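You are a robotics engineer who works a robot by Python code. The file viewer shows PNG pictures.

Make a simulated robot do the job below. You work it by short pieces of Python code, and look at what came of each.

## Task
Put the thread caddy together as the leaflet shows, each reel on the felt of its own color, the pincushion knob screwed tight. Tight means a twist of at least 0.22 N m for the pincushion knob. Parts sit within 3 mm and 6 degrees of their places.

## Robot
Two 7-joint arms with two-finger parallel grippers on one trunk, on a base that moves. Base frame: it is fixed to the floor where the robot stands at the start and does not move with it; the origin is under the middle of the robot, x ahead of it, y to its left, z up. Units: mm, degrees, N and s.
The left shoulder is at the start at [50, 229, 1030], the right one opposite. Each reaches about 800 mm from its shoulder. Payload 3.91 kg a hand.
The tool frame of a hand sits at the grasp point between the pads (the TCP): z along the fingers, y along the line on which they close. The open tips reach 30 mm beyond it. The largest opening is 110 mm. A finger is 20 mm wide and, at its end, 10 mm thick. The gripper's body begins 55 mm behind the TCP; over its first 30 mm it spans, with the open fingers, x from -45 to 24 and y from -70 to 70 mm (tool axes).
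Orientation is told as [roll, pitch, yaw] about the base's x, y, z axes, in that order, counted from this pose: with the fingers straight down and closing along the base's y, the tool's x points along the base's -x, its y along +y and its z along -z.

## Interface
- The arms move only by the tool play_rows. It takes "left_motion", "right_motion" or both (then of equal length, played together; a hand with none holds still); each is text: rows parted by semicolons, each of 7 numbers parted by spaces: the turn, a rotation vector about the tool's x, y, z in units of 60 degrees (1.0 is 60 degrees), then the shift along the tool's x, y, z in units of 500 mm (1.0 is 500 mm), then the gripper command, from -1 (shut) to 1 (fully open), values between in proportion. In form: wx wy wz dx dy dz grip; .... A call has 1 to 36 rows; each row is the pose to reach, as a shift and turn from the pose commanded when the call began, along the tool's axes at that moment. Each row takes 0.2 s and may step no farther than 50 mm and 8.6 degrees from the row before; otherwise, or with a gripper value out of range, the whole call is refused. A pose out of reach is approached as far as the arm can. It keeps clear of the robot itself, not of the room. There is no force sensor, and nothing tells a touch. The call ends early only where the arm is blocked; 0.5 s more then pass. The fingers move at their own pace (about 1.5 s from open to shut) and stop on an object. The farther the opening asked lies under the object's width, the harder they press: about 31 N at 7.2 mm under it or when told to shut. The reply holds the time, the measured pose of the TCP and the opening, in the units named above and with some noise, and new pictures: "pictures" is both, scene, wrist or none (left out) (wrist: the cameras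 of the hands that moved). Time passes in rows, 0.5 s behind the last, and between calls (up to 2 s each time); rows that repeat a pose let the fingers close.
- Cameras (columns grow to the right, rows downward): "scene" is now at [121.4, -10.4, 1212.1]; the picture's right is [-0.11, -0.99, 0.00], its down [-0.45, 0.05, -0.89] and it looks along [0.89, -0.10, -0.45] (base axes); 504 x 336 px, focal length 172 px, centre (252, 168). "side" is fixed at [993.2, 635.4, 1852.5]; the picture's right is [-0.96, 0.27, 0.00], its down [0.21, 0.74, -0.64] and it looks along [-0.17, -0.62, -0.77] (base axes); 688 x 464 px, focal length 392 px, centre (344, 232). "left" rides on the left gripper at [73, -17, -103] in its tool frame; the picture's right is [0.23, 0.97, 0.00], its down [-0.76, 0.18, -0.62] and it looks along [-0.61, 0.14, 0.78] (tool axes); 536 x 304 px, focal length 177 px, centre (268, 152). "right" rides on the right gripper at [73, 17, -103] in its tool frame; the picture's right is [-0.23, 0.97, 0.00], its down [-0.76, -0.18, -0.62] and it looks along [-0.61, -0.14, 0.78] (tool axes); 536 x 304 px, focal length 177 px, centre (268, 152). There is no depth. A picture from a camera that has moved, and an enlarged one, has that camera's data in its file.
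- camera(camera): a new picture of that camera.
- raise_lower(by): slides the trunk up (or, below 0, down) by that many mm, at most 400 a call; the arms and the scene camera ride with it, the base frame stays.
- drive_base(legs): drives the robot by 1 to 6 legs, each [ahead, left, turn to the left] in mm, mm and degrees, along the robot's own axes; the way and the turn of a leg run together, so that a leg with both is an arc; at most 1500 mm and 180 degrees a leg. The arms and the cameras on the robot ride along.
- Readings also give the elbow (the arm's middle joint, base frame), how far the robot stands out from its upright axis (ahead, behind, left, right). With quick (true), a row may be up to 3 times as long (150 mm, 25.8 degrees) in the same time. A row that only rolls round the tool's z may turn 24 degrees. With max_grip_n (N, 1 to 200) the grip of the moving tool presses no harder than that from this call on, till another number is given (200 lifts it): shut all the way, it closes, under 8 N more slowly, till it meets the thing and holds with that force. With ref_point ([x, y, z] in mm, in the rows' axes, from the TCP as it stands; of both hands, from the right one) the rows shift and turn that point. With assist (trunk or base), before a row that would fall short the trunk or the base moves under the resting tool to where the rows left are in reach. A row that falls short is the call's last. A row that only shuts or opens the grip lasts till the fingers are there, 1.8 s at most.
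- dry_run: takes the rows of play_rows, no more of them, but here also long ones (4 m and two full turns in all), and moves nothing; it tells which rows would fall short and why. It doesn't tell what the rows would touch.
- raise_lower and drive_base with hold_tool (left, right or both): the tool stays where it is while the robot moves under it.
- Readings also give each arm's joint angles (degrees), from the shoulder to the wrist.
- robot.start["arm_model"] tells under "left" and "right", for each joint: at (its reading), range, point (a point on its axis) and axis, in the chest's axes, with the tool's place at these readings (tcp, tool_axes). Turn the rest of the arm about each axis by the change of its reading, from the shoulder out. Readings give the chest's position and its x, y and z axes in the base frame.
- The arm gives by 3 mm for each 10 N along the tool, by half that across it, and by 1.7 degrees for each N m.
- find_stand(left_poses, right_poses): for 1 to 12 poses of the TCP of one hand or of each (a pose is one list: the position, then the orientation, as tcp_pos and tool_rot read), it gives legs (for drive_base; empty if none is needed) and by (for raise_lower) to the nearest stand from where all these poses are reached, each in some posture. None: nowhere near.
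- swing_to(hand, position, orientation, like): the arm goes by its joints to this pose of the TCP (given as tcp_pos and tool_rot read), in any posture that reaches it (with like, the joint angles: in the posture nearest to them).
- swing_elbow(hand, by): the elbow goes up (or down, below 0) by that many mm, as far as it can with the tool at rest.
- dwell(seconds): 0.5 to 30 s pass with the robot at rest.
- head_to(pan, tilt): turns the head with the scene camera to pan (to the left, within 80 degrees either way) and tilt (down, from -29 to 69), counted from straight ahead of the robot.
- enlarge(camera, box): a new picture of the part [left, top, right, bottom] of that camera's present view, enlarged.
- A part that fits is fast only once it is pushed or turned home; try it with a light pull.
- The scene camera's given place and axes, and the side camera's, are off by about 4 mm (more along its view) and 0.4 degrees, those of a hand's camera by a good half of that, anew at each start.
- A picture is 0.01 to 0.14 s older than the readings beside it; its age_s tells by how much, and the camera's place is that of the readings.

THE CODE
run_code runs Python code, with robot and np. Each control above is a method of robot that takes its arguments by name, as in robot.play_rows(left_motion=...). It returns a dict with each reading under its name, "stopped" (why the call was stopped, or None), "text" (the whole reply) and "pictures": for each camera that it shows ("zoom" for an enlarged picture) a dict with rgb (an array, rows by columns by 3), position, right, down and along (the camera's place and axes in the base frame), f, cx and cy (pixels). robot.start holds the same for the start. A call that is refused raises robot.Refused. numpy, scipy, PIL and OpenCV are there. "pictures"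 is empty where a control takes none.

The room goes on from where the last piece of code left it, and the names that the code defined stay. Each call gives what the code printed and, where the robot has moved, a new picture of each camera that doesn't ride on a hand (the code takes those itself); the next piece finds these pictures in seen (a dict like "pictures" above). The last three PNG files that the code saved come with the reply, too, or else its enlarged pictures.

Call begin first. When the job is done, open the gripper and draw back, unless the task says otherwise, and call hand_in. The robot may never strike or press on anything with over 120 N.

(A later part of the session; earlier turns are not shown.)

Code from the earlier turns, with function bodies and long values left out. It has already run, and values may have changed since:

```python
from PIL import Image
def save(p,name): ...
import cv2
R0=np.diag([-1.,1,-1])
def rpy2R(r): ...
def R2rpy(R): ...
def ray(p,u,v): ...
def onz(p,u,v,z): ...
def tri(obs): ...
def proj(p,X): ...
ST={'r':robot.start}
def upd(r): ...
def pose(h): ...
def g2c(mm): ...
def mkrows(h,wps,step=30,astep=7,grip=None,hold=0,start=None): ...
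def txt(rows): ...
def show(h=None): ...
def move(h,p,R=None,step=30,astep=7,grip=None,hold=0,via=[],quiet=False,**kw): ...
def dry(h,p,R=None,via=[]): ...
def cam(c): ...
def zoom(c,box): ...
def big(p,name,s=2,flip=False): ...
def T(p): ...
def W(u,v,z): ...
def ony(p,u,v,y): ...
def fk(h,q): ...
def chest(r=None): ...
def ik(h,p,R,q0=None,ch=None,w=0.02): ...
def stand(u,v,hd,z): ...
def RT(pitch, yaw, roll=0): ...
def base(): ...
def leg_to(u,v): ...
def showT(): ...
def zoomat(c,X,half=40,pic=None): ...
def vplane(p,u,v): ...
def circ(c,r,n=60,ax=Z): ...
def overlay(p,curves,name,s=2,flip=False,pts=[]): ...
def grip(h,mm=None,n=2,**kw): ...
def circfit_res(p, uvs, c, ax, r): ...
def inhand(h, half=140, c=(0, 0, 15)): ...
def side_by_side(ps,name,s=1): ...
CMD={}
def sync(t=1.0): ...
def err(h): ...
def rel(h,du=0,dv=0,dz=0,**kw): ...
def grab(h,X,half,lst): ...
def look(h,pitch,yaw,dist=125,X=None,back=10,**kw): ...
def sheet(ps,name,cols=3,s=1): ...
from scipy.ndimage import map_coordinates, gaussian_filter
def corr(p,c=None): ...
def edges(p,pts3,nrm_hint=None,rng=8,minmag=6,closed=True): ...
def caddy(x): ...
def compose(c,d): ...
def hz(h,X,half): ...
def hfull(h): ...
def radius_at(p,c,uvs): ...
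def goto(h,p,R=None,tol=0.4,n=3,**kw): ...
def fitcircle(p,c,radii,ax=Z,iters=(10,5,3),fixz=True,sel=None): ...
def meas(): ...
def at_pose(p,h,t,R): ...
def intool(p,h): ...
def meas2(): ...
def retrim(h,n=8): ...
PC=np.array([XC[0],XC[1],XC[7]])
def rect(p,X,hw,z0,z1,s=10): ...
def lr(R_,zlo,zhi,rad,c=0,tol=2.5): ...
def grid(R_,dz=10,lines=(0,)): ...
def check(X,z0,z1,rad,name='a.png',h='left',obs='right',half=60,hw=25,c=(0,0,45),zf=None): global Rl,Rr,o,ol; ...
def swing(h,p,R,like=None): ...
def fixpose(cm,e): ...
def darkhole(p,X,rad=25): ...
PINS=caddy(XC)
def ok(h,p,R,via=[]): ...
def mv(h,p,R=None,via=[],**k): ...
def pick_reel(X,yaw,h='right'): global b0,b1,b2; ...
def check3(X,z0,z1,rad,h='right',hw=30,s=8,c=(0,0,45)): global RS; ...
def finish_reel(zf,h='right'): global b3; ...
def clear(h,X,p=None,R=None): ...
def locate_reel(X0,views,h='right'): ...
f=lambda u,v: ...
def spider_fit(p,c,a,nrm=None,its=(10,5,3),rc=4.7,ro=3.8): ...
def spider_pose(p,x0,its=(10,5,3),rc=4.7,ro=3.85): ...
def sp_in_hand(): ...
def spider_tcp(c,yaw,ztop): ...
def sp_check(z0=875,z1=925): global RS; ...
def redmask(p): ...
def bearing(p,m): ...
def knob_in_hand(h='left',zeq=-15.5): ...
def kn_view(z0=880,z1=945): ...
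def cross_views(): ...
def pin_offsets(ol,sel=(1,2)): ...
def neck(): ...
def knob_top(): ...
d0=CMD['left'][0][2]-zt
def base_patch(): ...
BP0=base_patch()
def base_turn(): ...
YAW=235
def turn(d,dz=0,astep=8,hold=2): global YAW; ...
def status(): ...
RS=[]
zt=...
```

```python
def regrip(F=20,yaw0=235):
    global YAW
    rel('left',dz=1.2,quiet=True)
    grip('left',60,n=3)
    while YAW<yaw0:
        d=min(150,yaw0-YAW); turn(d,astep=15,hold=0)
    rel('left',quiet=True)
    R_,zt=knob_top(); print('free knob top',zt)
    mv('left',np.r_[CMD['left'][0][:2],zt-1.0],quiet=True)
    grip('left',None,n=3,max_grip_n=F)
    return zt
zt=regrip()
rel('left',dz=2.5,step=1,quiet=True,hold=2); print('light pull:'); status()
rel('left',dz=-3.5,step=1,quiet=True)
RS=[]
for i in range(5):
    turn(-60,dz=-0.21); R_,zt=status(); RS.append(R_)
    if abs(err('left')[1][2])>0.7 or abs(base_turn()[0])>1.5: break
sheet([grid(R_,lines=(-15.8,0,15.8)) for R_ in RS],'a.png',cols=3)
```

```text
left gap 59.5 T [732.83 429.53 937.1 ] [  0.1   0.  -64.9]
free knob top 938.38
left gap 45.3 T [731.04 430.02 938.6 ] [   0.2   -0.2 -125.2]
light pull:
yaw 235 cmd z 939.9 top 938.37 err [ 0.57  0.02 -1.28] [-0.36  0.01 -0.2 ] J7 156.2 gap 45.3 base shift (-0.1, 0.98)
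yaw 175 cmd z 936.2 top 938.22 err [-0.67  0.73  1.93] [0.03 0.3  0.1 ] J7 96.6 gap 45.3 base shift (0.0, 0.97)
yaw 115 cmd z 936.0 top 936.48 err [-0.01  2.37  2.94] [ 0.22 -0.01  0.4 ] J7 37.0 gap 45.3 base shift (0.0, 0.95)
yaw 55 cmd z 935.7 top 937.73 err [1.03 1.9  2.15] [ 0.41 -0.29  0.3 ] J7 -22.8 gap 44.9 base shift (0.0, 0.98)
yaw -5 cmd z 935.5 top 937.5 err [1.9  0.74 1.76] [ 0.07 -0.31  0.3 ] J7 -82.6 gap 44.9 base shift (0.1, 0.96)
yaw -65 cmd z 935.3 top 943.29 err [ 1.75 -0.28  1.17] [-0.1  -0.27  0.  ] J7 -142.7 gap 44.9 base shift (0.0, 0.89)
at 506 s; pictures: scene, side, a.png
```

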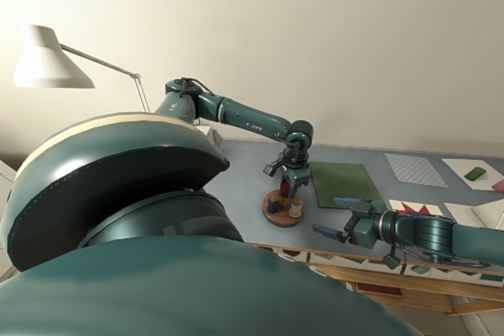

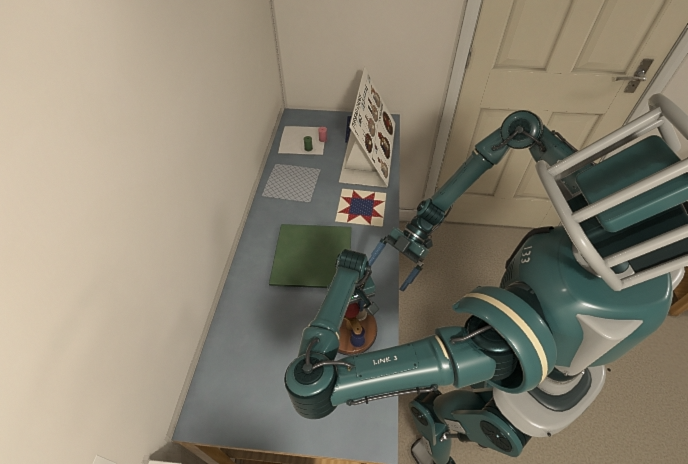

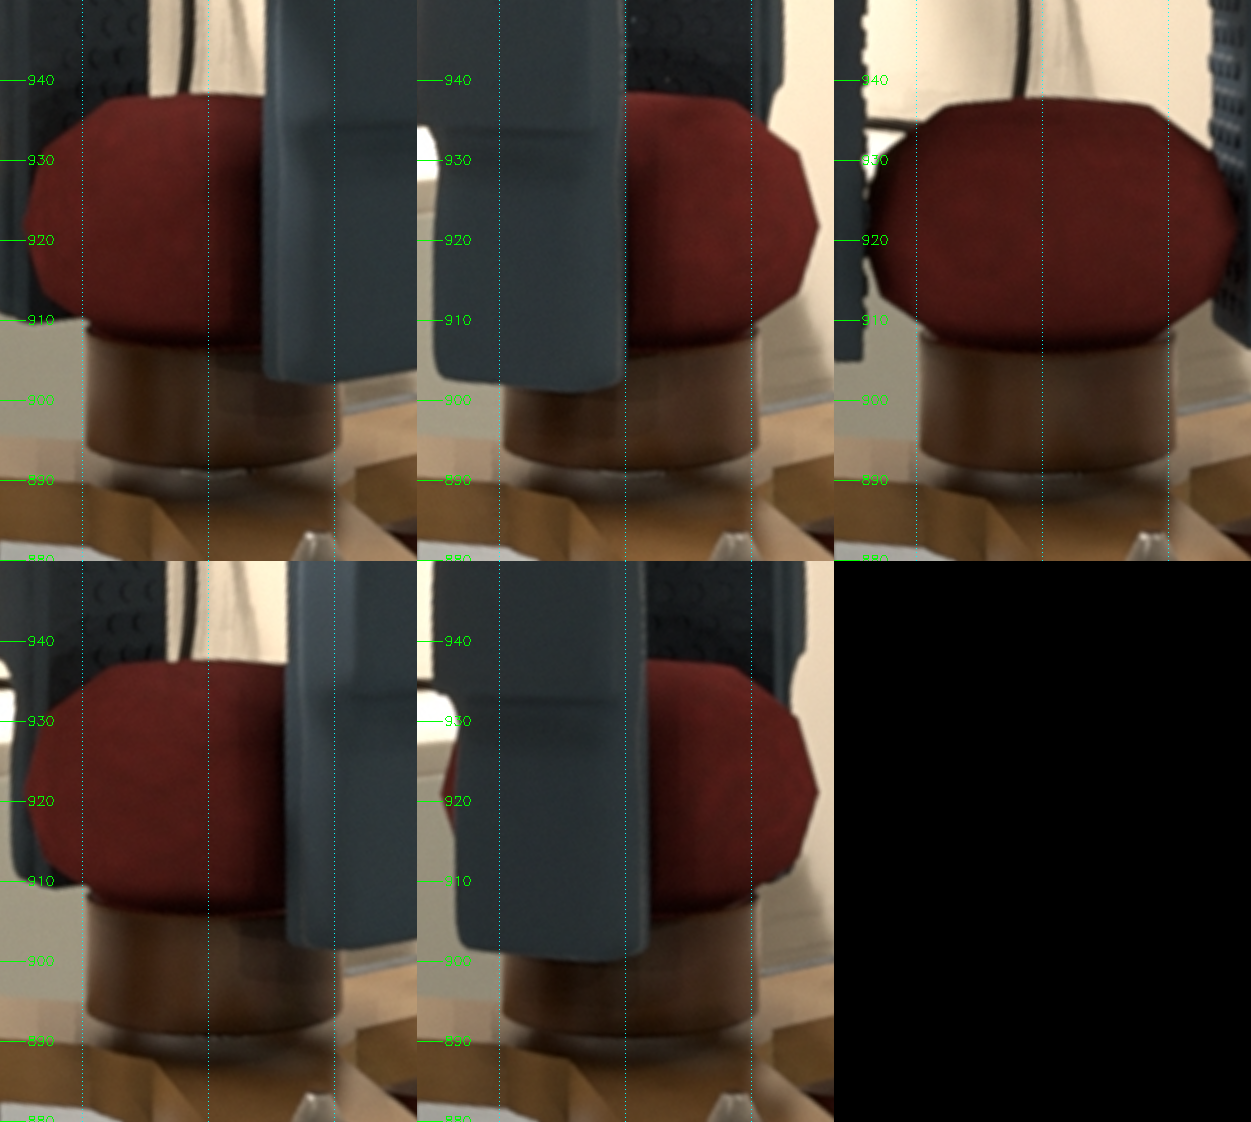

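```python
zt=regrip()
rel('left',dz=-1,step=1,quiet=True)
RS=[]
for i in range(10):
    turn(-30,dz=-0.105,hold=1); R_,zt=status(); RS.append(R_)
    if abs(err('left')[1][2])>0.65 or abs(base_turn()[0])>1.0: break
sheet([grid(R_,lines=(-15.8,0,15.8)) for R_ in RS[-6:]],'a.png',cols=3)
```

```text
left gap 60.3 T [732.2  430.36 937.4 ] [ -0.3  -0.1 -65.1]
free knob top 937.34
left gap 45.4 T [731.38 431.11 934.5 ] [   0.     0.  -125.1]
yaw 205 cmd z 935.2 top 937.23 err [ 0.78  0.85 -0.84] [ 0.04 -0.09  0.4 ] J7 126.6 gap 45.4 base shift (0.1, 0.97)
yaw 175 cmd z 935.1 top 937.15 err [ 0.75  0.94 -0.83] [0.  0.  0.4] J7 97.1 gap 45.4 base shift (0.0, 0.97)
yaw 145 cmd z 935.0 top 931.21 err [ 0.84  0.98 -0.82] [0.  0.  0.5] J7 67.0 gap 45.4 base shift (0.1, 0.97)
yaw 115 cmd z 934.9 top 935.41 err [ 0.84  0.98 -0.82] [0.31 0.04 0.3 ] J7 36.8 gap 45.4 base shift (0.0, 0.92)
yaw 85 cmd z 934.8 top 936.87 err [ 0.94  1.01 -0.81] [-0.02 -0.2   0.  ] J7 6.9 gap 45.4 base shift (0.1, 0.89)
yaw 55 cmd z 934.7 top 936.66 err [1.47 0.46 0.29] [ 0.16 -0.11  0.1 ] J7 -22.9 gap 45.4 base shift (0.1, 0.96)
yaw 25 cmd z 934.6 top 936.53 err [1.47 0.46 0.3 ] [ 0.04 -0.09  0.3 ] J7 -52.6 gap 45.4 base shift (0.1, 0.95)
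yaw -5 cmd z 934.5 top 936.48 err [1.5  0.37 0.3 ] [ 0.1  -0.01  0.2 ] J7 -82.8 gap 45.4 base shift (0.1, 0.96)
yaw -35 cmd z 934.4 top 930.38 err [1.41 0.34 0.31] [ 0.16 -0.11  0.3 ] J7 -112.4 gap 45.4 base shift (0.1, 0.96)
yaw -65 cmd z 934.3 top 934.87 err [1.44 0.24 0.31] [ 0.04 -0.09  0.2 ] J7 -142.7 gap 45.4 base shift (0.1, 0.9)
at 527 s; pictures: scene, side, a.png
```

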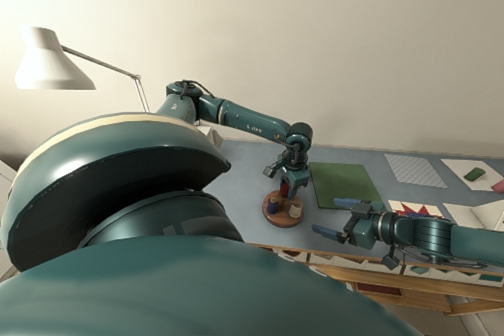

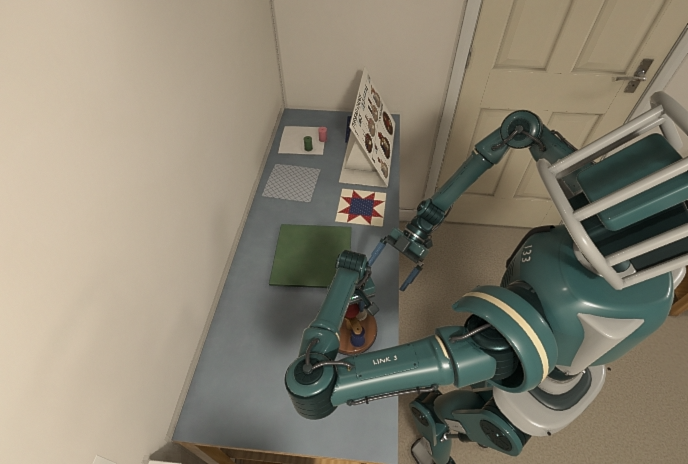

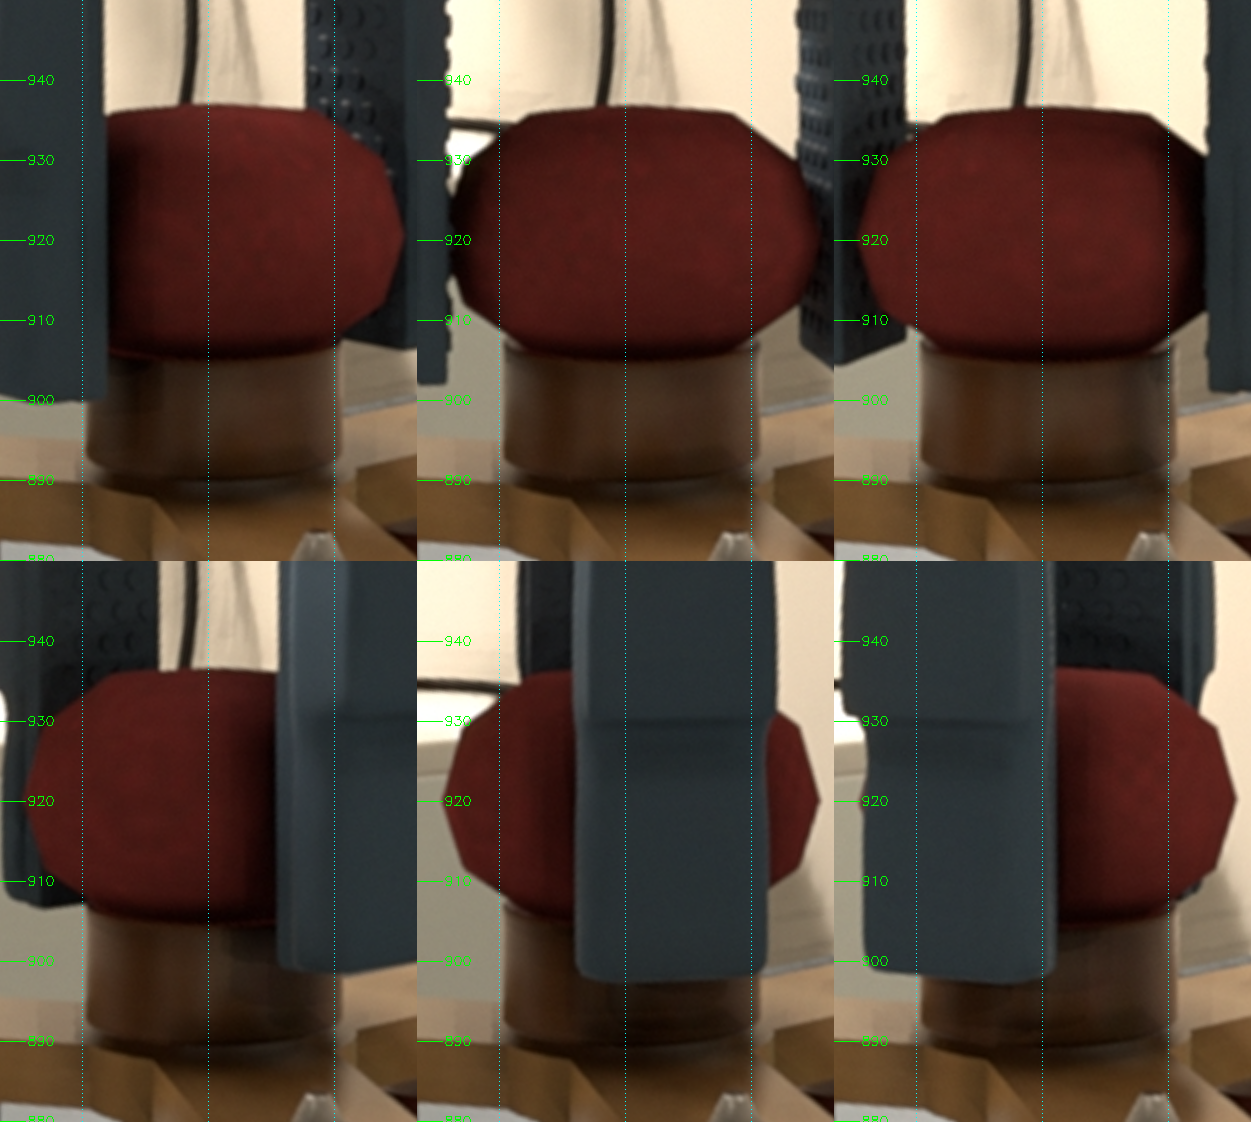

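```python
zt=regrip()
rel('left',dz=-1.5,step=1,quiet=True)
RS=[];hist=[]
for i in range(30):
    turn(-10,dz=-0.035,hold=1,astep=5); R_,zt=status(); RS.append(R_); hist.append(err('left')[1][2])
    if hist[-1]>0.75 or np.mean(hist[-3:])>0.6 or abs(base_turn()[0])>0.6: break
sheet([grid(R_,lines=(-15.8,0,15.8)) for R_ in RS[-3:]],'a.png',cols=3)
```

```text
left gap 60.5 T [730.7  429.79 935.7 ] [  0.1   0.1 -64.9]
free knob top 936.26
left gap 43.6 T [731.87 430.66 936.6 ] [  -0.2    0.1 -125.2]
yaw 225 cmd z 933.7 top 936.23 err [1.21 0.58 2.88] [ 0.21 -0.07  0.1 ] J7 146.4 gap 43.6 base shift (0.1, 0.96)
yaw 215 cmd z 933.7 top 936.21 err [1.04 0.73 2.91] [0.22 0.03 0.  ] J7 136.3 gap 43.6 base shift (0.1, 0.96)
yaw 205 cmd z 933.7 top 936.16 err [-0.42  0.07  0.94] [0.18 0.08 0.1 ] J7 126.4 gap 43.6 base shift (0.1, 0.97)
yaw 195 cmd z 933.6 top 936.14 err [-0.49  0.26  0.98] [0.1  0.03 0.4 ] J7 116.7 gap 43.6 base shift (0.1, 0.97)
yaw 185 cmd z 933.6 top 936.13 err [-0.56  0.44  1.01] [0.2  0.02 0.1 ] J7 106.5 gap 43.6 base shift (0.2, 0.97)
yaw 175 cmd z 933.6 top 936.1 err [0.2  0.41 1.45] [ 0.2  -0.02  0.1 ] J7 96.6 gap 43.6 base shift (0.2, 0.96)
yaw 165 cmd z 933.5 top 936.31 err [0.22 0.64 1.48] [ 0.19 -0.05  0.3 ] J7 86.6 gap 43.6 base shift (0.2, 0.96)
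yaw 155 cmd z 933.5 top 931.01 err [0.38 0.8  1.42] [0.13 0.05 0.3 ] J7 76.8 gap 43.6 base shift (0.2, 0.96)
yaw 145 cmd z 933.4 top 931.65 err [0.43 0.93 1.45] [ 0.36 -0.01  0.1 ] J7 66.6 gap 43.6 base shift (1.3, 0.96)
at 544 s; pictures: scene, side, a.png
```

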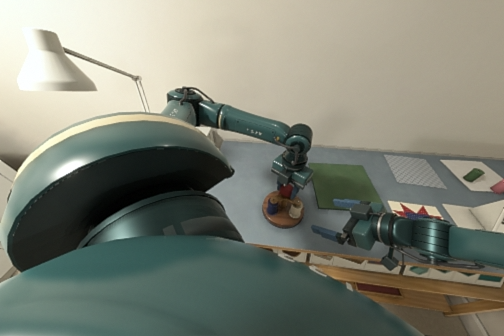

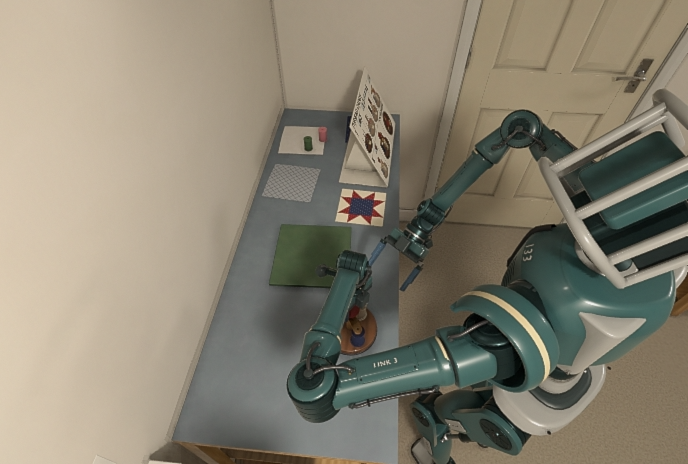

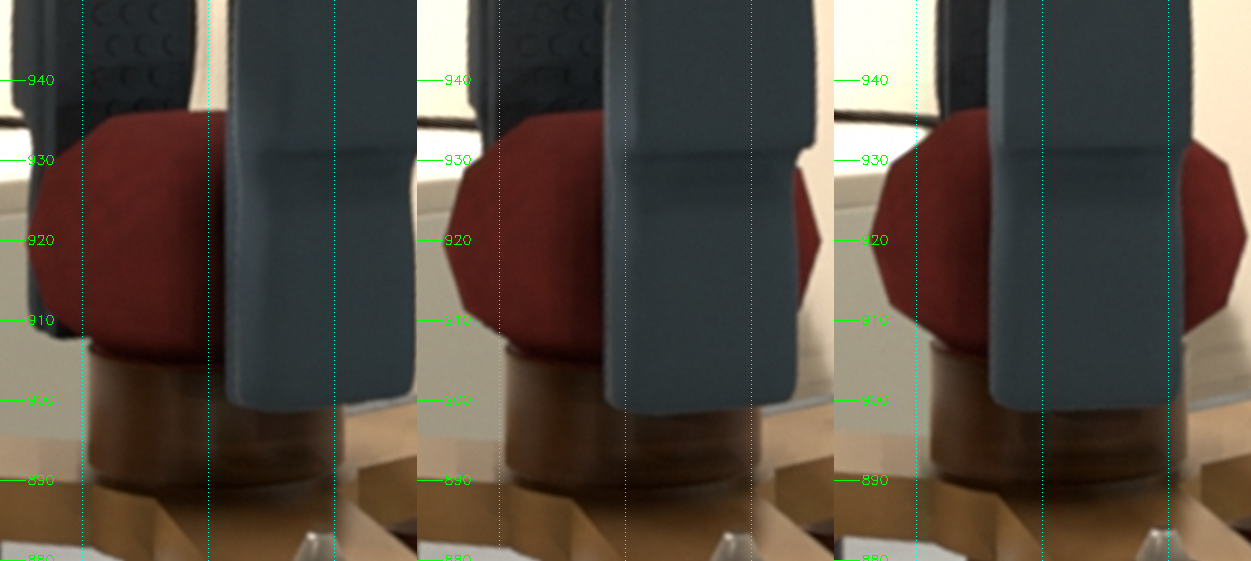

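```python
_hz=hz
ref=_hz('right',PC,50); RP={k:ref[k] for k in ('position','right','down','along')}
def hz(h,X,half):
    if h!='right': return _hz(h,X,half)
    full=dict(RP,f=177.,cx=268.,cy=152.); uv=proj(full,X); hh=half*304/536
    x0=round(uv[0]-half); y0=round(uv[1]-hh)
    z=zoom('right',[x0,y0,x0+2*half,y0+2*hh]); z.update(RP); return z
BP0=base_patch(); print(base_turn())
RS=[];hist=[]
for i in range(21):
    turn(-10,dz=-0.035,hold=1,astep=5); R_,zt=status(); RS.append(R_); hist.append(err('left')[1][2])
    if hist[-1]>0.75 or np.mean(hist[-3:])>0.6 or abs(base_turn()[0])>0.6: break
sheet([grid(R_,lines=(-15.8,0,15.8)) for R_ in RS[-3:]],'a.png',cols=3)
```

```text
(0.0, 0.99)
yaw 135 cmd z 933.4 top 931.84 err [-0.05  1.07  1.39] [ 0.21 -0.07  0.4 ] J7 57.0 gap 43.6 base shift (-0.2, 0.97)
yaw 125 cmd z 933.4 top 931.47 err [0.1  1.23 1.32] [ 0.2  -0.11  0.1 ] J7 46.7 gap 43.6 base shift (-0.2, 0.97)
yaw 115 cmd z 933.3 top 942.54 err [0.29 1.3  1.36] [ 0.27 -0.1   0.2 ] J7 36.9 gap 43.6 base shift (-0.1, 0.93)
yaw 105 cmd z 933.3 top 936.76 err [0.74 1.26 1.89] [ 0.27 -0.24  0.2 ] J7 26.9 gap 43.6 base shift (-0.1, 0.87)
yaw 95 cmd z 933.3 top 936.61 err [0.96 1.24 1.93] [ 0.32 -0.17  0.5 ] J7 17.2 gap 43.6 base shift (-0.1, 0.83)
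yaw 85 cmd z 933.2 top 936.6 err [1.18 1.21 1.86] [ 0.18 -0.22  0.2 ] J7 6.8 gap 43.6 base shift (-0.2, 0.86)
yaw 75 cmd z 933.2 top 936.35 err [1.31 1.15 1.9 ] [ 0.46 -0.23  0.1 ] J7 -2.8 gap 43.6 base shift (-0.3, 0.86)
yaw 65 cmd z 933.2 top 936.6 err [0.79 1.39 1.93] [ 0.18 -0.08  0.7 ] J7 -12.6 gap 43.6 base shift (-0.2, 0.89)
yaw 55 cmd z 933.1 top 936.59 err [0.92 1.33 1.97] [ 0.21 -0.39  0.5 ] J7 -22.6 gap 43.6 base shift (-0.3, 0.9)
yaw 45 cmd z 933.1 top 936.61 err [1.09 1.18 2.  ] [ 0.14 -0.14  0.3 ] J7 -32.8 gap 43.6 base shift (-0.4, 0.92)
yaw 35 cmd z 933.1 top 936.51 err [1.25 1.03 1.94] [ 0.12 -0.16  0.3 ] J7 -42.9 gap 43.6 base shift (-0.4, 0.91)
yaw 25 cmd z 933.0 top 936.41 err [1.07 1.49 2.77] [ 0.08 -0.18  0.3 ] J7 -52.9 gap 43.6 base shift (-0.3, 0.94)
yaw 15 cmd z 933.0 top 936.48 err [1.15 1.31 2.71] [0.  0.  0.2] J7 -63.1 gap 43.6 base shift (-0.3, 0.95)
yaw 5 cmd z 933.0 top 936.48 err [1.18 1.21 2.74] [ 0.01 -0.1   0.1 ] J7 -73.0 gap 43.6 base shift (-0.6, 0.96)
yaw -5 cmd z 932.9 top 936.24 err [1.16 0.99 2.78] [-0.02 -0.2   0.3 ] J7 -82.6 gap 43.6 base shift (-1.0, 0.95)
at 555 s; pictures: scene, side, a.png
```

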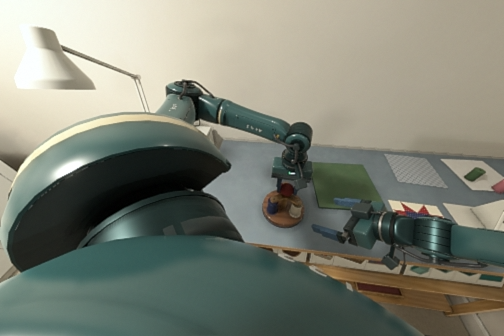

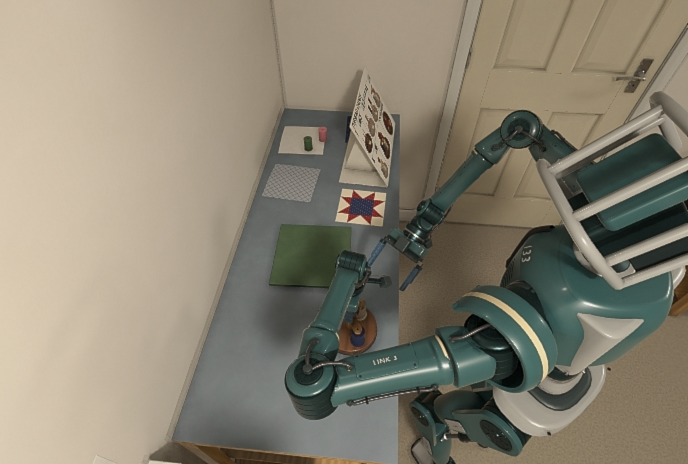

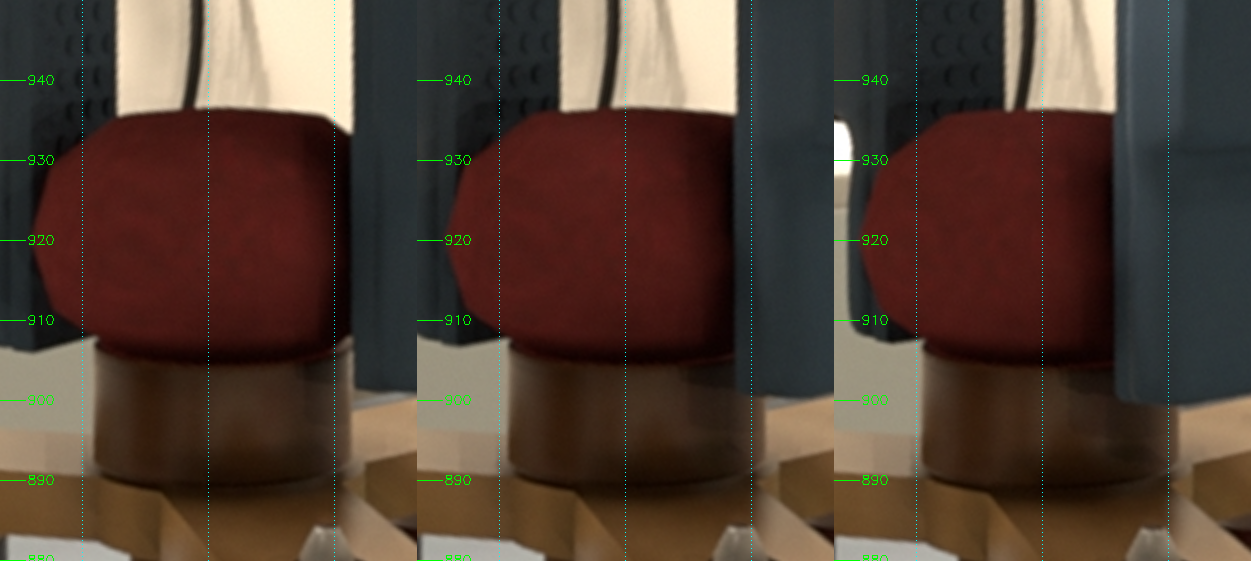

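```python
def patches():
    return [rect(hz('right',np.r_[PINS[k,:2],880],45),PINS[k],26,868,897,10)['im'] for k in (0,1)]
BPS=patches()
def base_turn():
    g=lambda im: cv2.Sobel(gaussian_filter(im.astype(np.float32).mean(2),1.5),cv2.CV_32F,1,0); sh=[];q=[]
    for b0_,b in zip(BPS,patches()):
        t=g(b0_)[20:-20,130:-130]; res=cv2.matchTemplate(g(b),t,cv2.TM_CCOEFF_NORMED); _,mx,_,loc=cv2.minMaxLoc(res); sh.append((loc[0]-130)/10);q.append(mx)
    return round((sh[0]-sh[1])/1.15,1),round(min(q),2)
RS=[];hist=[]
for i in range(7):
    turn(-10,dz=-0.02,hold=1,astep=5); R_,zt=status(); RS.append(R_); hist.append(err('left')[1][2])
    if hist[-1]>0.8 or np.mean(hist[-3:])>0.6 or abs(base_turn()[0])>0.7: break
sheet([grid(R_,lines=(-15.8,0,15.8)) for R_ in RS[-3:]],'a.png',cols=3)
```

```text
yaw -15 cmd z 932.9 top 936.71 err [2.99 0.4  0.9 ] [-0.15 -0.17  0.2 ] J7 -92.7 gap 43.6 base shift (0.0, 0.97)
yaw -25 cmd z 932.9 top 931.5 err [2.84 0.24 0.92] [-0.27 -0.1   0.1 ] J7 -102.8 gap 43.6 base shift (-0.1, 0.97)
yaw -35 cmd z 932.9 top 931.52 err [2.78 0.11 0.94] [-0.11 -0.16 -0.  ] J7 -112.7 gap 43.6 base shift (0.0, 0.98)
yaw -45 cmd z 932.8 top 931.49 err [ 2.63 -0.06  0.86] [-0.21 -0.21  0.2 ] J7 -122.6 gap 43.6 base shift (-0.1, 0.97)
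yaw -55 cmd z 932.8 top 931.37 err [ 1.13 -0.62  1.78] [-0.16 -0.12  0.3 ] J7 -132.5 gap 43.6 base shift (0.0, 0.96)
yaw -65 cmd z 932.8 top 934.64 err [ 0.98 -0.79  1.7 ] [0.  0.  0.1] J7 -142.7 gap 43.6 base shift (0.0, 0.93)
yaw -75 cmd z 932.8 top 936.59 err [ 0.89 -0.82  1.72] [-0.1  -0.03  0.3 ] J7 -152.6 gap 43.6 base shift (0.0, 0.93)
at 561 s; pictures: scene, side, a.png
```

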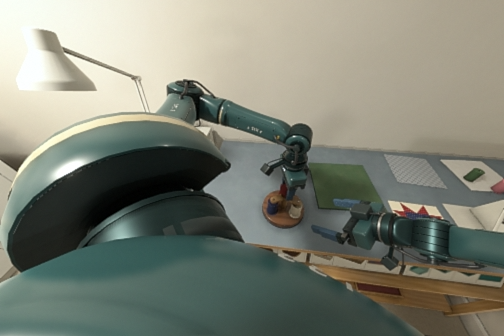

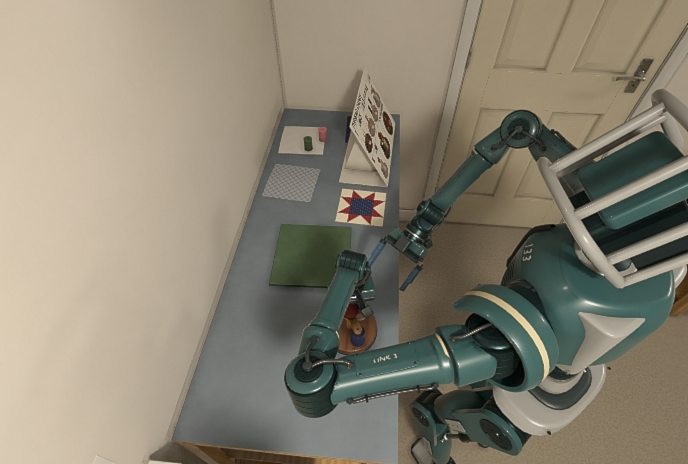

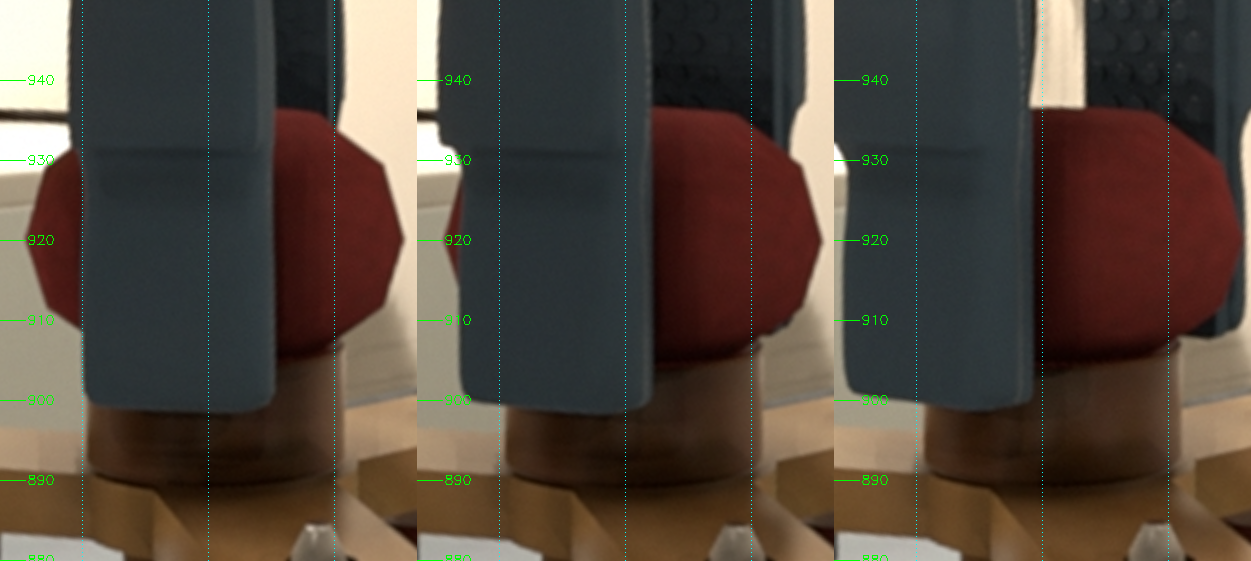

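```python
def knob_tex():
    z=at_pose(inhand('left',50,(0,0,0)),'left',np.zeros(3),R0); return z
def hp(z):
    g=z['rgb'].astype(np.float32)[...,0]; return (gaussian_filter(g,1.0)+1)/(gaussian_filter(g,8)+1)-1
zt=regrip()
rel('left',dz=-1.5,step=1,quiet=True)
k0=knob_tex(); R0_,zt=status()
turn(-10,hold=1,astep=5); status()
k1=knob_tex()
turn(-10,hold=1,astep=5); R1_,zt=status()
k2=knob_tex()
sheet([k0['rgb'],k2['rgb']]+[np.repeat(np.clip(128+hp(k)*2500,0,255).astype(np.uint8)[...,None],3,2) for k in (k0,k2)],'a.png',cols=2,s=1.5)
o=hz('right',PC-[0,0,8],45); Image.fromarray(grid(rect(o,PC,30,875,915,18))).save('b.png')
```

```text
left gap 59.7 T [732.1  431.18 935.8 ] [ -0.1  -0.1 -74.9]
free knob top 936.24
left gap 45.4 T [730.28 430.06 937.7 ] [   0.1    0.  -125.1]
yaw 235 cmd z 933.7 top 936.01 err [-0.22 -0.17  3.96] [ 0.02 -0.14 -0.1 ] J7 156.1 gap 45.4 base shift (0.0, 0.94)
yaw 225 cmd z 933.7 top 936.12 err [-0.35 -0.12  3.86] [-0.21  0.07  0.3 ] J7 146.6 gap 45.4 base shift (-0.1, 0.95)
yaw 215 cmd z 933.7 top 935.97 err [ 0.65 -0.49  3.36] [ 0.06 -0.08  0.3 ] J7 136.6 gap 45.4 base shift (0.0, 0.94)
at 572 s; pictures: scene, side, a.png, b.png
```

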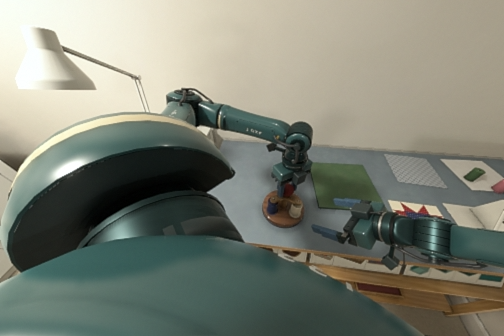

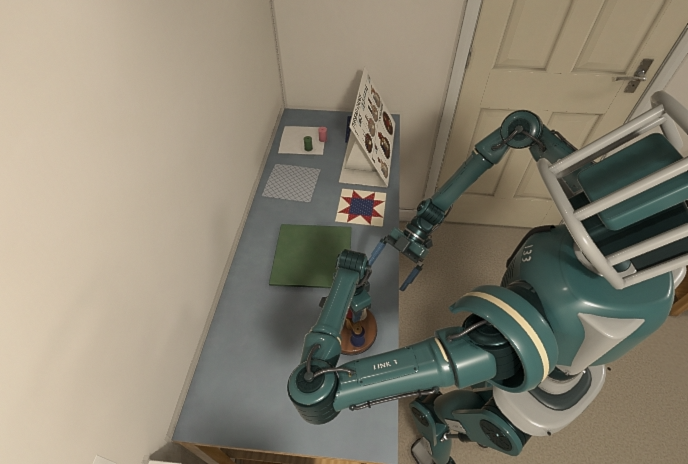

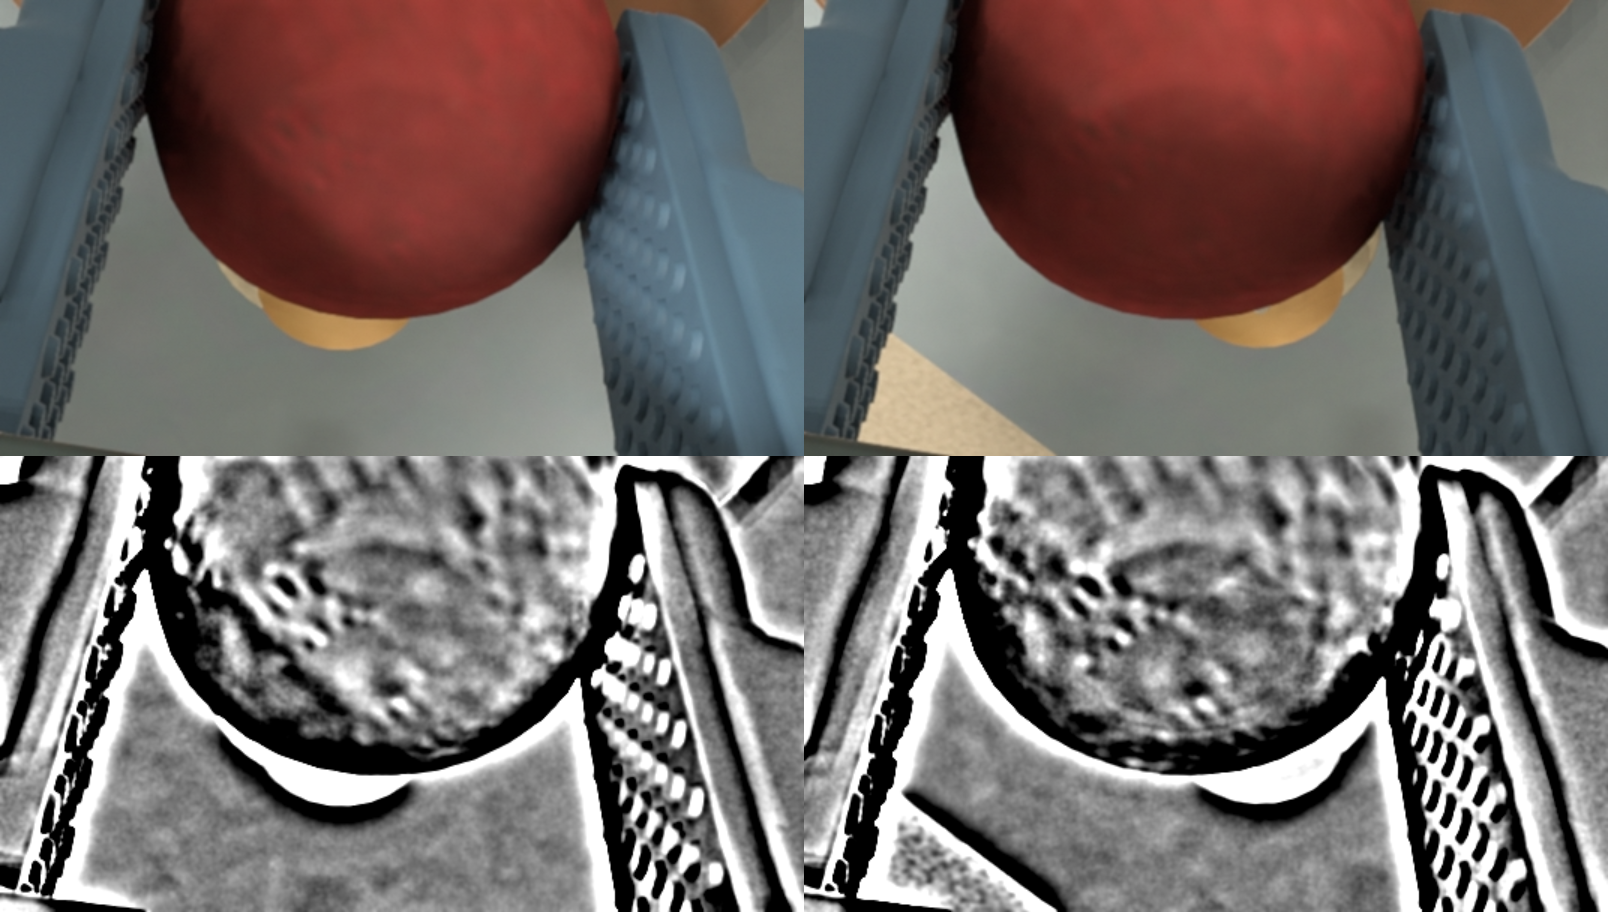

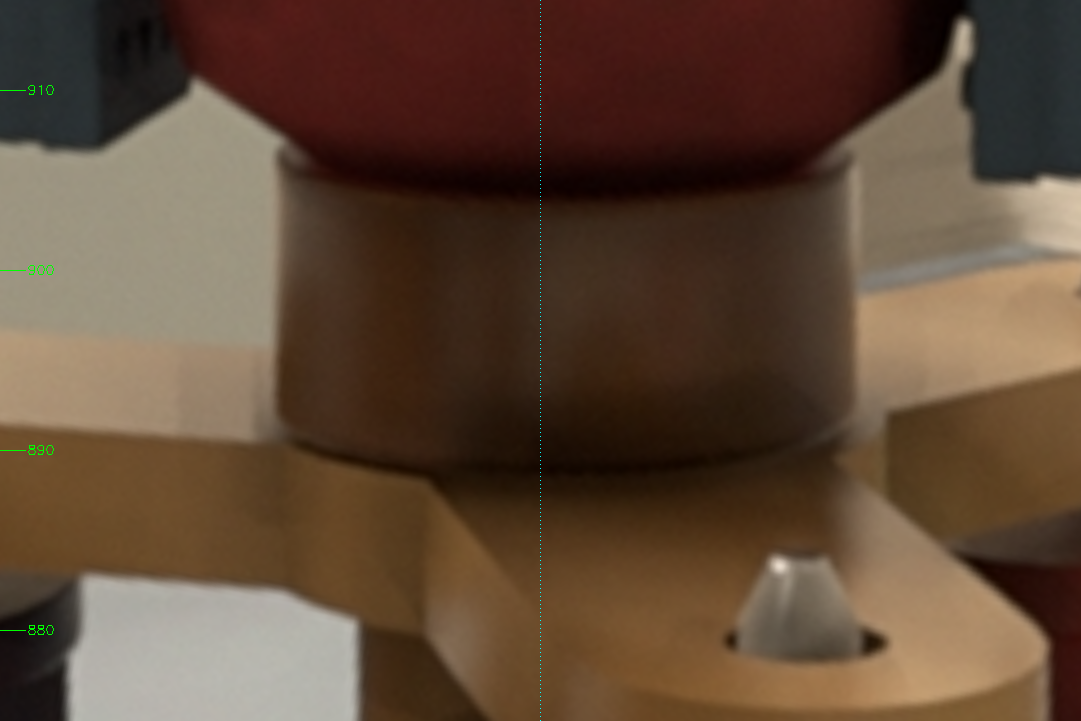

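```python
hist=[]
for i in range(40):
    turn(-5,hold=1,astep=5); e=err('left'); hist.append(e[1][2]); bt=base_turn()
    print(YAW,'lag',round(e[1][2],2),'J7-yaw',round(ST['r']['left_joint angles'][6]-YAW,1),'gap',ST['r']['left_finger_gap'],'base',bt)
    if hist[-1]>0.85 or (len(hist)>2 and np.mean(hist[-3:])>0.6) or abs(bt[0])>0.7: break
k3=knob_tex()
sheet([np.repeat(np.clip(128+hp(k)*2500,0,255).astype(np.uint8)[...,None],3,2) for k in (k0,k3)],'a.png',cols=2,s=1.5)
o=hz('right',PC-[0,0,8],45); Image.fromarray(grid(rect(o,PC,30,875,915,18))).save('b.png')
```

```text
210 lag 0.1 J7-yaw -78.5 gap 45.4 base (-0.1, 0.94)
205 lag 0.4 J7-yaw -78.4 gap 45.4 base (-0.1, 0.94)
200 lag 0.1 J7-yaw -78.6 gap 45.4 base (0.0, 0.95)
195 lag 0.3 J7-yaw -78.4 gap 45.4 base (0.0, 0.94)
190 lag 0.0 J7-yaw -78.5 gap 45.4 base (0.0, 0.95)
185 lag 0.4 J7-yaw -78.2 gap 45.4 base (0.0, 0.94)
180 lag 0.1 J7-yaw -78.4 gap 45.4 base (-0.1, 0.96)
175 lag 0.3 J7-yaw -78.3 gap 45.4 base (-0.1, 0.95)
170 lag 0.3 J7-yaw -78.2 gap 45.4 base (0.0, 0.95)
165 lag 0.1 J7-yaw -78.4 gap 45.4 base (-0.1, 0.95)
160 lag 0.5 J7-yaw -78.2 gap 45.4 base (-0.1, 0.95)
155 lag 0.3 J7-yaw -78.4 gap 45.4 base (-0.1, 0.95)
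150 lag 0.4 J7-yaw -78.1 gap 45.4 base (-0.1, 0.95)
145 lag 0.3 J7-yaw -78.3 gap 45.4 base (0.0, 0.96)
140 lag 0.4 J7-yaw -78.2 gap 45.4 base (0.0, 0.95)
135 lag 0.3 J7-yaw -78.3 gap 45.4 base (0.0, 0.95)
130 lag 0.1 J7-yaw -78.6 gap 45.4 base (-0.1, 0.95)
125 lag 0.4 J7-yaw -78.3 gap 45.4 base (0.0, 0.96)
120 lag 0.2 J7-yaw -78.4 gap 45.4 base (0.0, 0.95)
115 lag 0.5 J7-yaw -78.2 gap 45.4 base (0.0, 0.95)
110 lag 0.1 J7-yaw -78.3 gap 45.4 base (-0.1, 0.93)
105 lag 0.4 J7-yaw -78.1 gap 45.4 base (0.0, 0.93)
100 lag 0.2 J7-yaw -78.1 gap 45.4 base (0.0, 0.92)
95 lag 0.3 J7-yaw -78.0 gap 45.4 base (0.0, 0.89)
90 lag 0.1 J7-yaw -78.1 gap 45.4 base (0.0, 0.91)
85 lag 0.6 J7-yaw -77.7 gap 45.4 base (0.0, 0.91)
80 lag 0.1 J7-yaw -78.2 gap 45.4 base (0.0, 0.92)
75 lag 0.3 J7-yaw -77.9 gap 45.4 base (0.0, 0.91)
70 lag 0.3 J7-yaw -77.9 gap 45.4 base (0.0, 0.92)
65 lag 0.1 J7-yaw -78.2 gap 45.4 base (0.0, 0.92)
60 lag 0.3 J7-yaw -77.9 gap 45.4 base (0.0, 0.93)
55 lag -0.0 J7-yaw -78.3 gap 45.4 base (0.0, 0.94)
50 lag 0.4 J7-yaw -78.0 gap 45.4 base (0.0, 0.95)
45 lag 0.2 J7-yaw -78.2 gap 45.4 base (0.0, 0.96)
40 lag 0.4 J7-yaw -77.8 gap 45.4 base (-0.1, 0.95)
35 lag 0.4 J7-yaw -77.7 gap 45.4 base (-0.2, 0.95)
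30 lag 0.4 J7-yaw -77.6 gap 45.4 base (-0.3, 0.92)
25 lag 0.3 J7-yaw -77.8 gap 45.4 base (-0.4, 0.86)
20 lag 0.4 J7-yaw -77.7 gap 45.4 base (-0.4, 0.84)
15 lag 0.3 J7-yaw -77.8 gap 45.4 base (-0.4, 0.83)
at 594 s; pictures: scene, side, a.png, b.png
```

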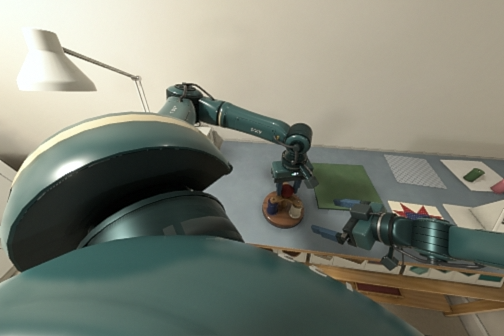

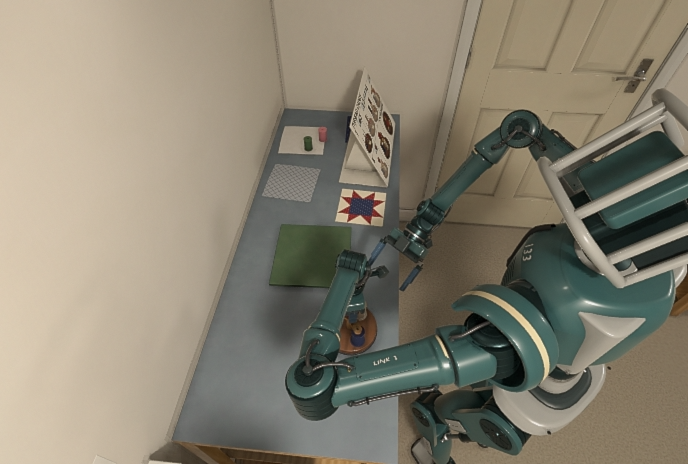

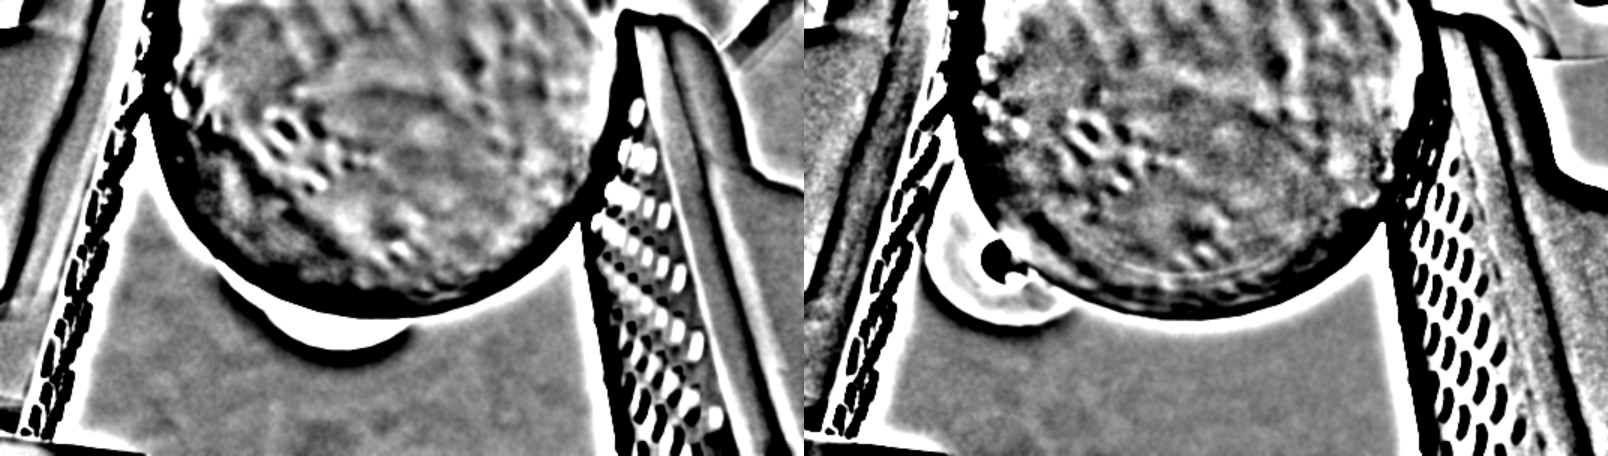

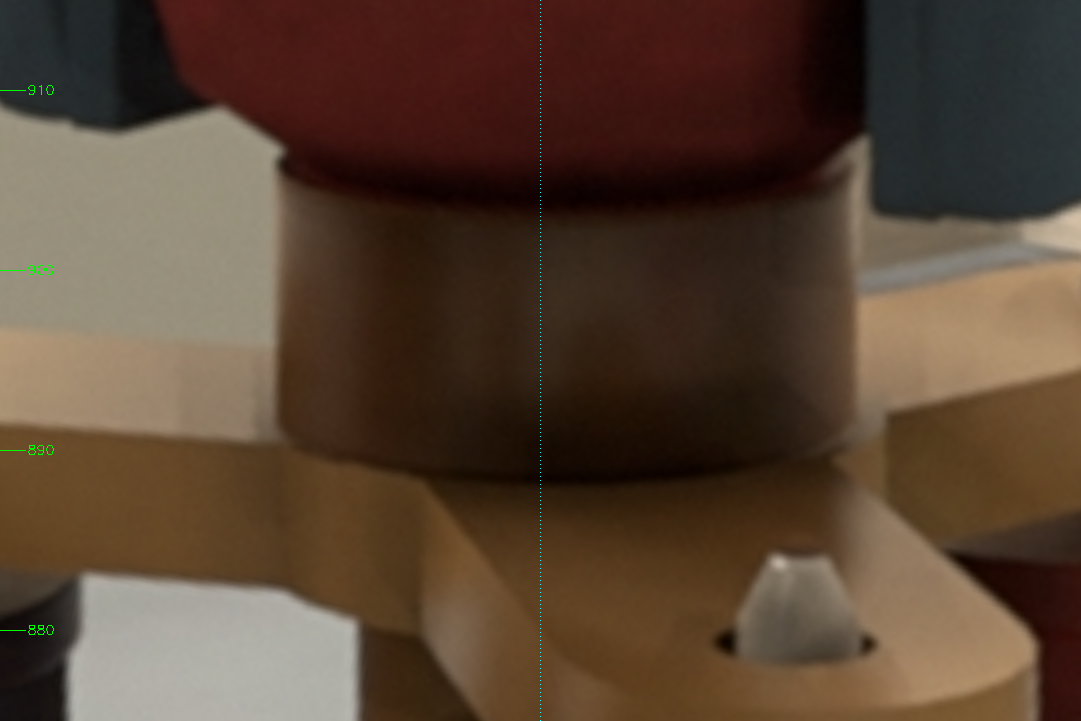

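```python
BPS=patches(); hist=[]
for i in range(22):
    turn(-4,hold=1,astep=4); e=err('left'); hist.append(e[1][2]); bt=base_turn()
    print(YAW,'lag',round(e[1][2],2),'J7-yaw',round(ST['r']['left_joint angles'][6]-YAW,1),'gap',ST['r']['left_finger_gap'],'base',bt,e[0])
    if hist[-1]>1.0 or (len(hist)>2 and np.mean(hist[-3:])>0.75) or abs(bt[0])>0.7 or abs(ST['r']['left_finger_gap']-45.4)>0.35: break
k3=knob_tex()
sheet([np.repeat(np.clip(128+hp(k)*2500,0,255).astype(np.uint8)[...,None],3,2) for k in (k0,k3)],'a.png',cols=2,s=1.5)
o=hz('right',PC-[0,0,8],45); Image.fromarray(grid(rect(o,PC,30,875,915,18))).save('b.png')
```

```text
11 lag 0.4 J7-yaw -77.5 gap 45.4 base (-0.1, 0.98) [1.45 1.64 2.36]
7 lag 0.5 J7-yaw -77.6 gap 45.4 base (-0.1, 0.98) [1.45 1.64 2.36]
3 lag 0.4 J7-yaw -77.8 gap 45.4 base (-0.1, 0.98) [1.58 1.58 2.26]
-1 lag 0.6 J7-yaw -77.6 gap 45.4 base (-0.1, 0.97) [1.48 1.54 2.26]
-5 lag 0.6 J7-yaw -77.6 gap 45.4 base (-0.2, 0.96) [1.48 1.54 2.26]
-9 lag 0.6 J7-yaw -77.3 gap 45.4 base (-0.2, 0.96) [1.39 1.51 2.26]
-13 lag 0.4 J7-yaw -77.7 gap 45.4 base (-0.2, 0.95) [1.39 1.51 2.26]
-17 lag 0.8 J7-yaw -77.3 gap 45.4 base (-0.2, 0.92) [1.43 1.41 2.26]
-21 lag 0.5 J7-yaw -77.5 gap 45.4 base (-0.2, 0.92) [1.3  1.47 2.26]
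-25 lag 0.5 J7-yaw -77.2 gap 45.4 base (-0.3, 0.9) [1.33 1.38 2.16]
-29 lag 0.4 J7-yaw -77.1 gap 45.4 base (-0.3, 0.88) [1.3  1.47 2.16]
-33 lag 0.6 J7-yaw -77.3 gap 45.4 base (-0.3, 0.87) [1.37 1.28 2.16]
-37 lag 0.5 J7-yaw -77.3 gap 45.4 base (-0.3, 0.85) [1.37 1.28 2.16]
-41 lag 0.7 J7-yaw -77.1 gap 45.4 base (-0.4, 0.83) [1.24 1.34 2.16]
-45 lag 0.5 J7-yaw -77.0 gap 45.4 base (-0.4, 0.81) [1.15 1.31 2.16]
-49 lag 0.6 J7-yaw -77.0 gap 45.4 base (-0.5, 0.79) [1.15 1.31 2.06]
-53 lag 0.5 J7-yaw -77.2 gap 45.6 base (-0.5, 0.78) [0.95 1.55 2.06]
-57 lag 0.5 J7-yaw -77.2 gap 45.6 base (-0.6, 0.77) [0.95 1.55 2.06]
-61 lag 0.9 J7-yaw -76.7 gap 45.5 base (-0.6, 0.74) [-0.34  0.42  1.96]
-65 lag 0.7 J7-yaw -76.8 gap 45.2 base (-0.6, 0.71) [-0.27  0.24  1.66]
-69 lag 0.4 J7-yaw -77.3 gap 45.0 base (-0.6, 0.71) [0.93 1.87 2.26]
at 606 s; pictures: scene, side, a.png, b.png
```

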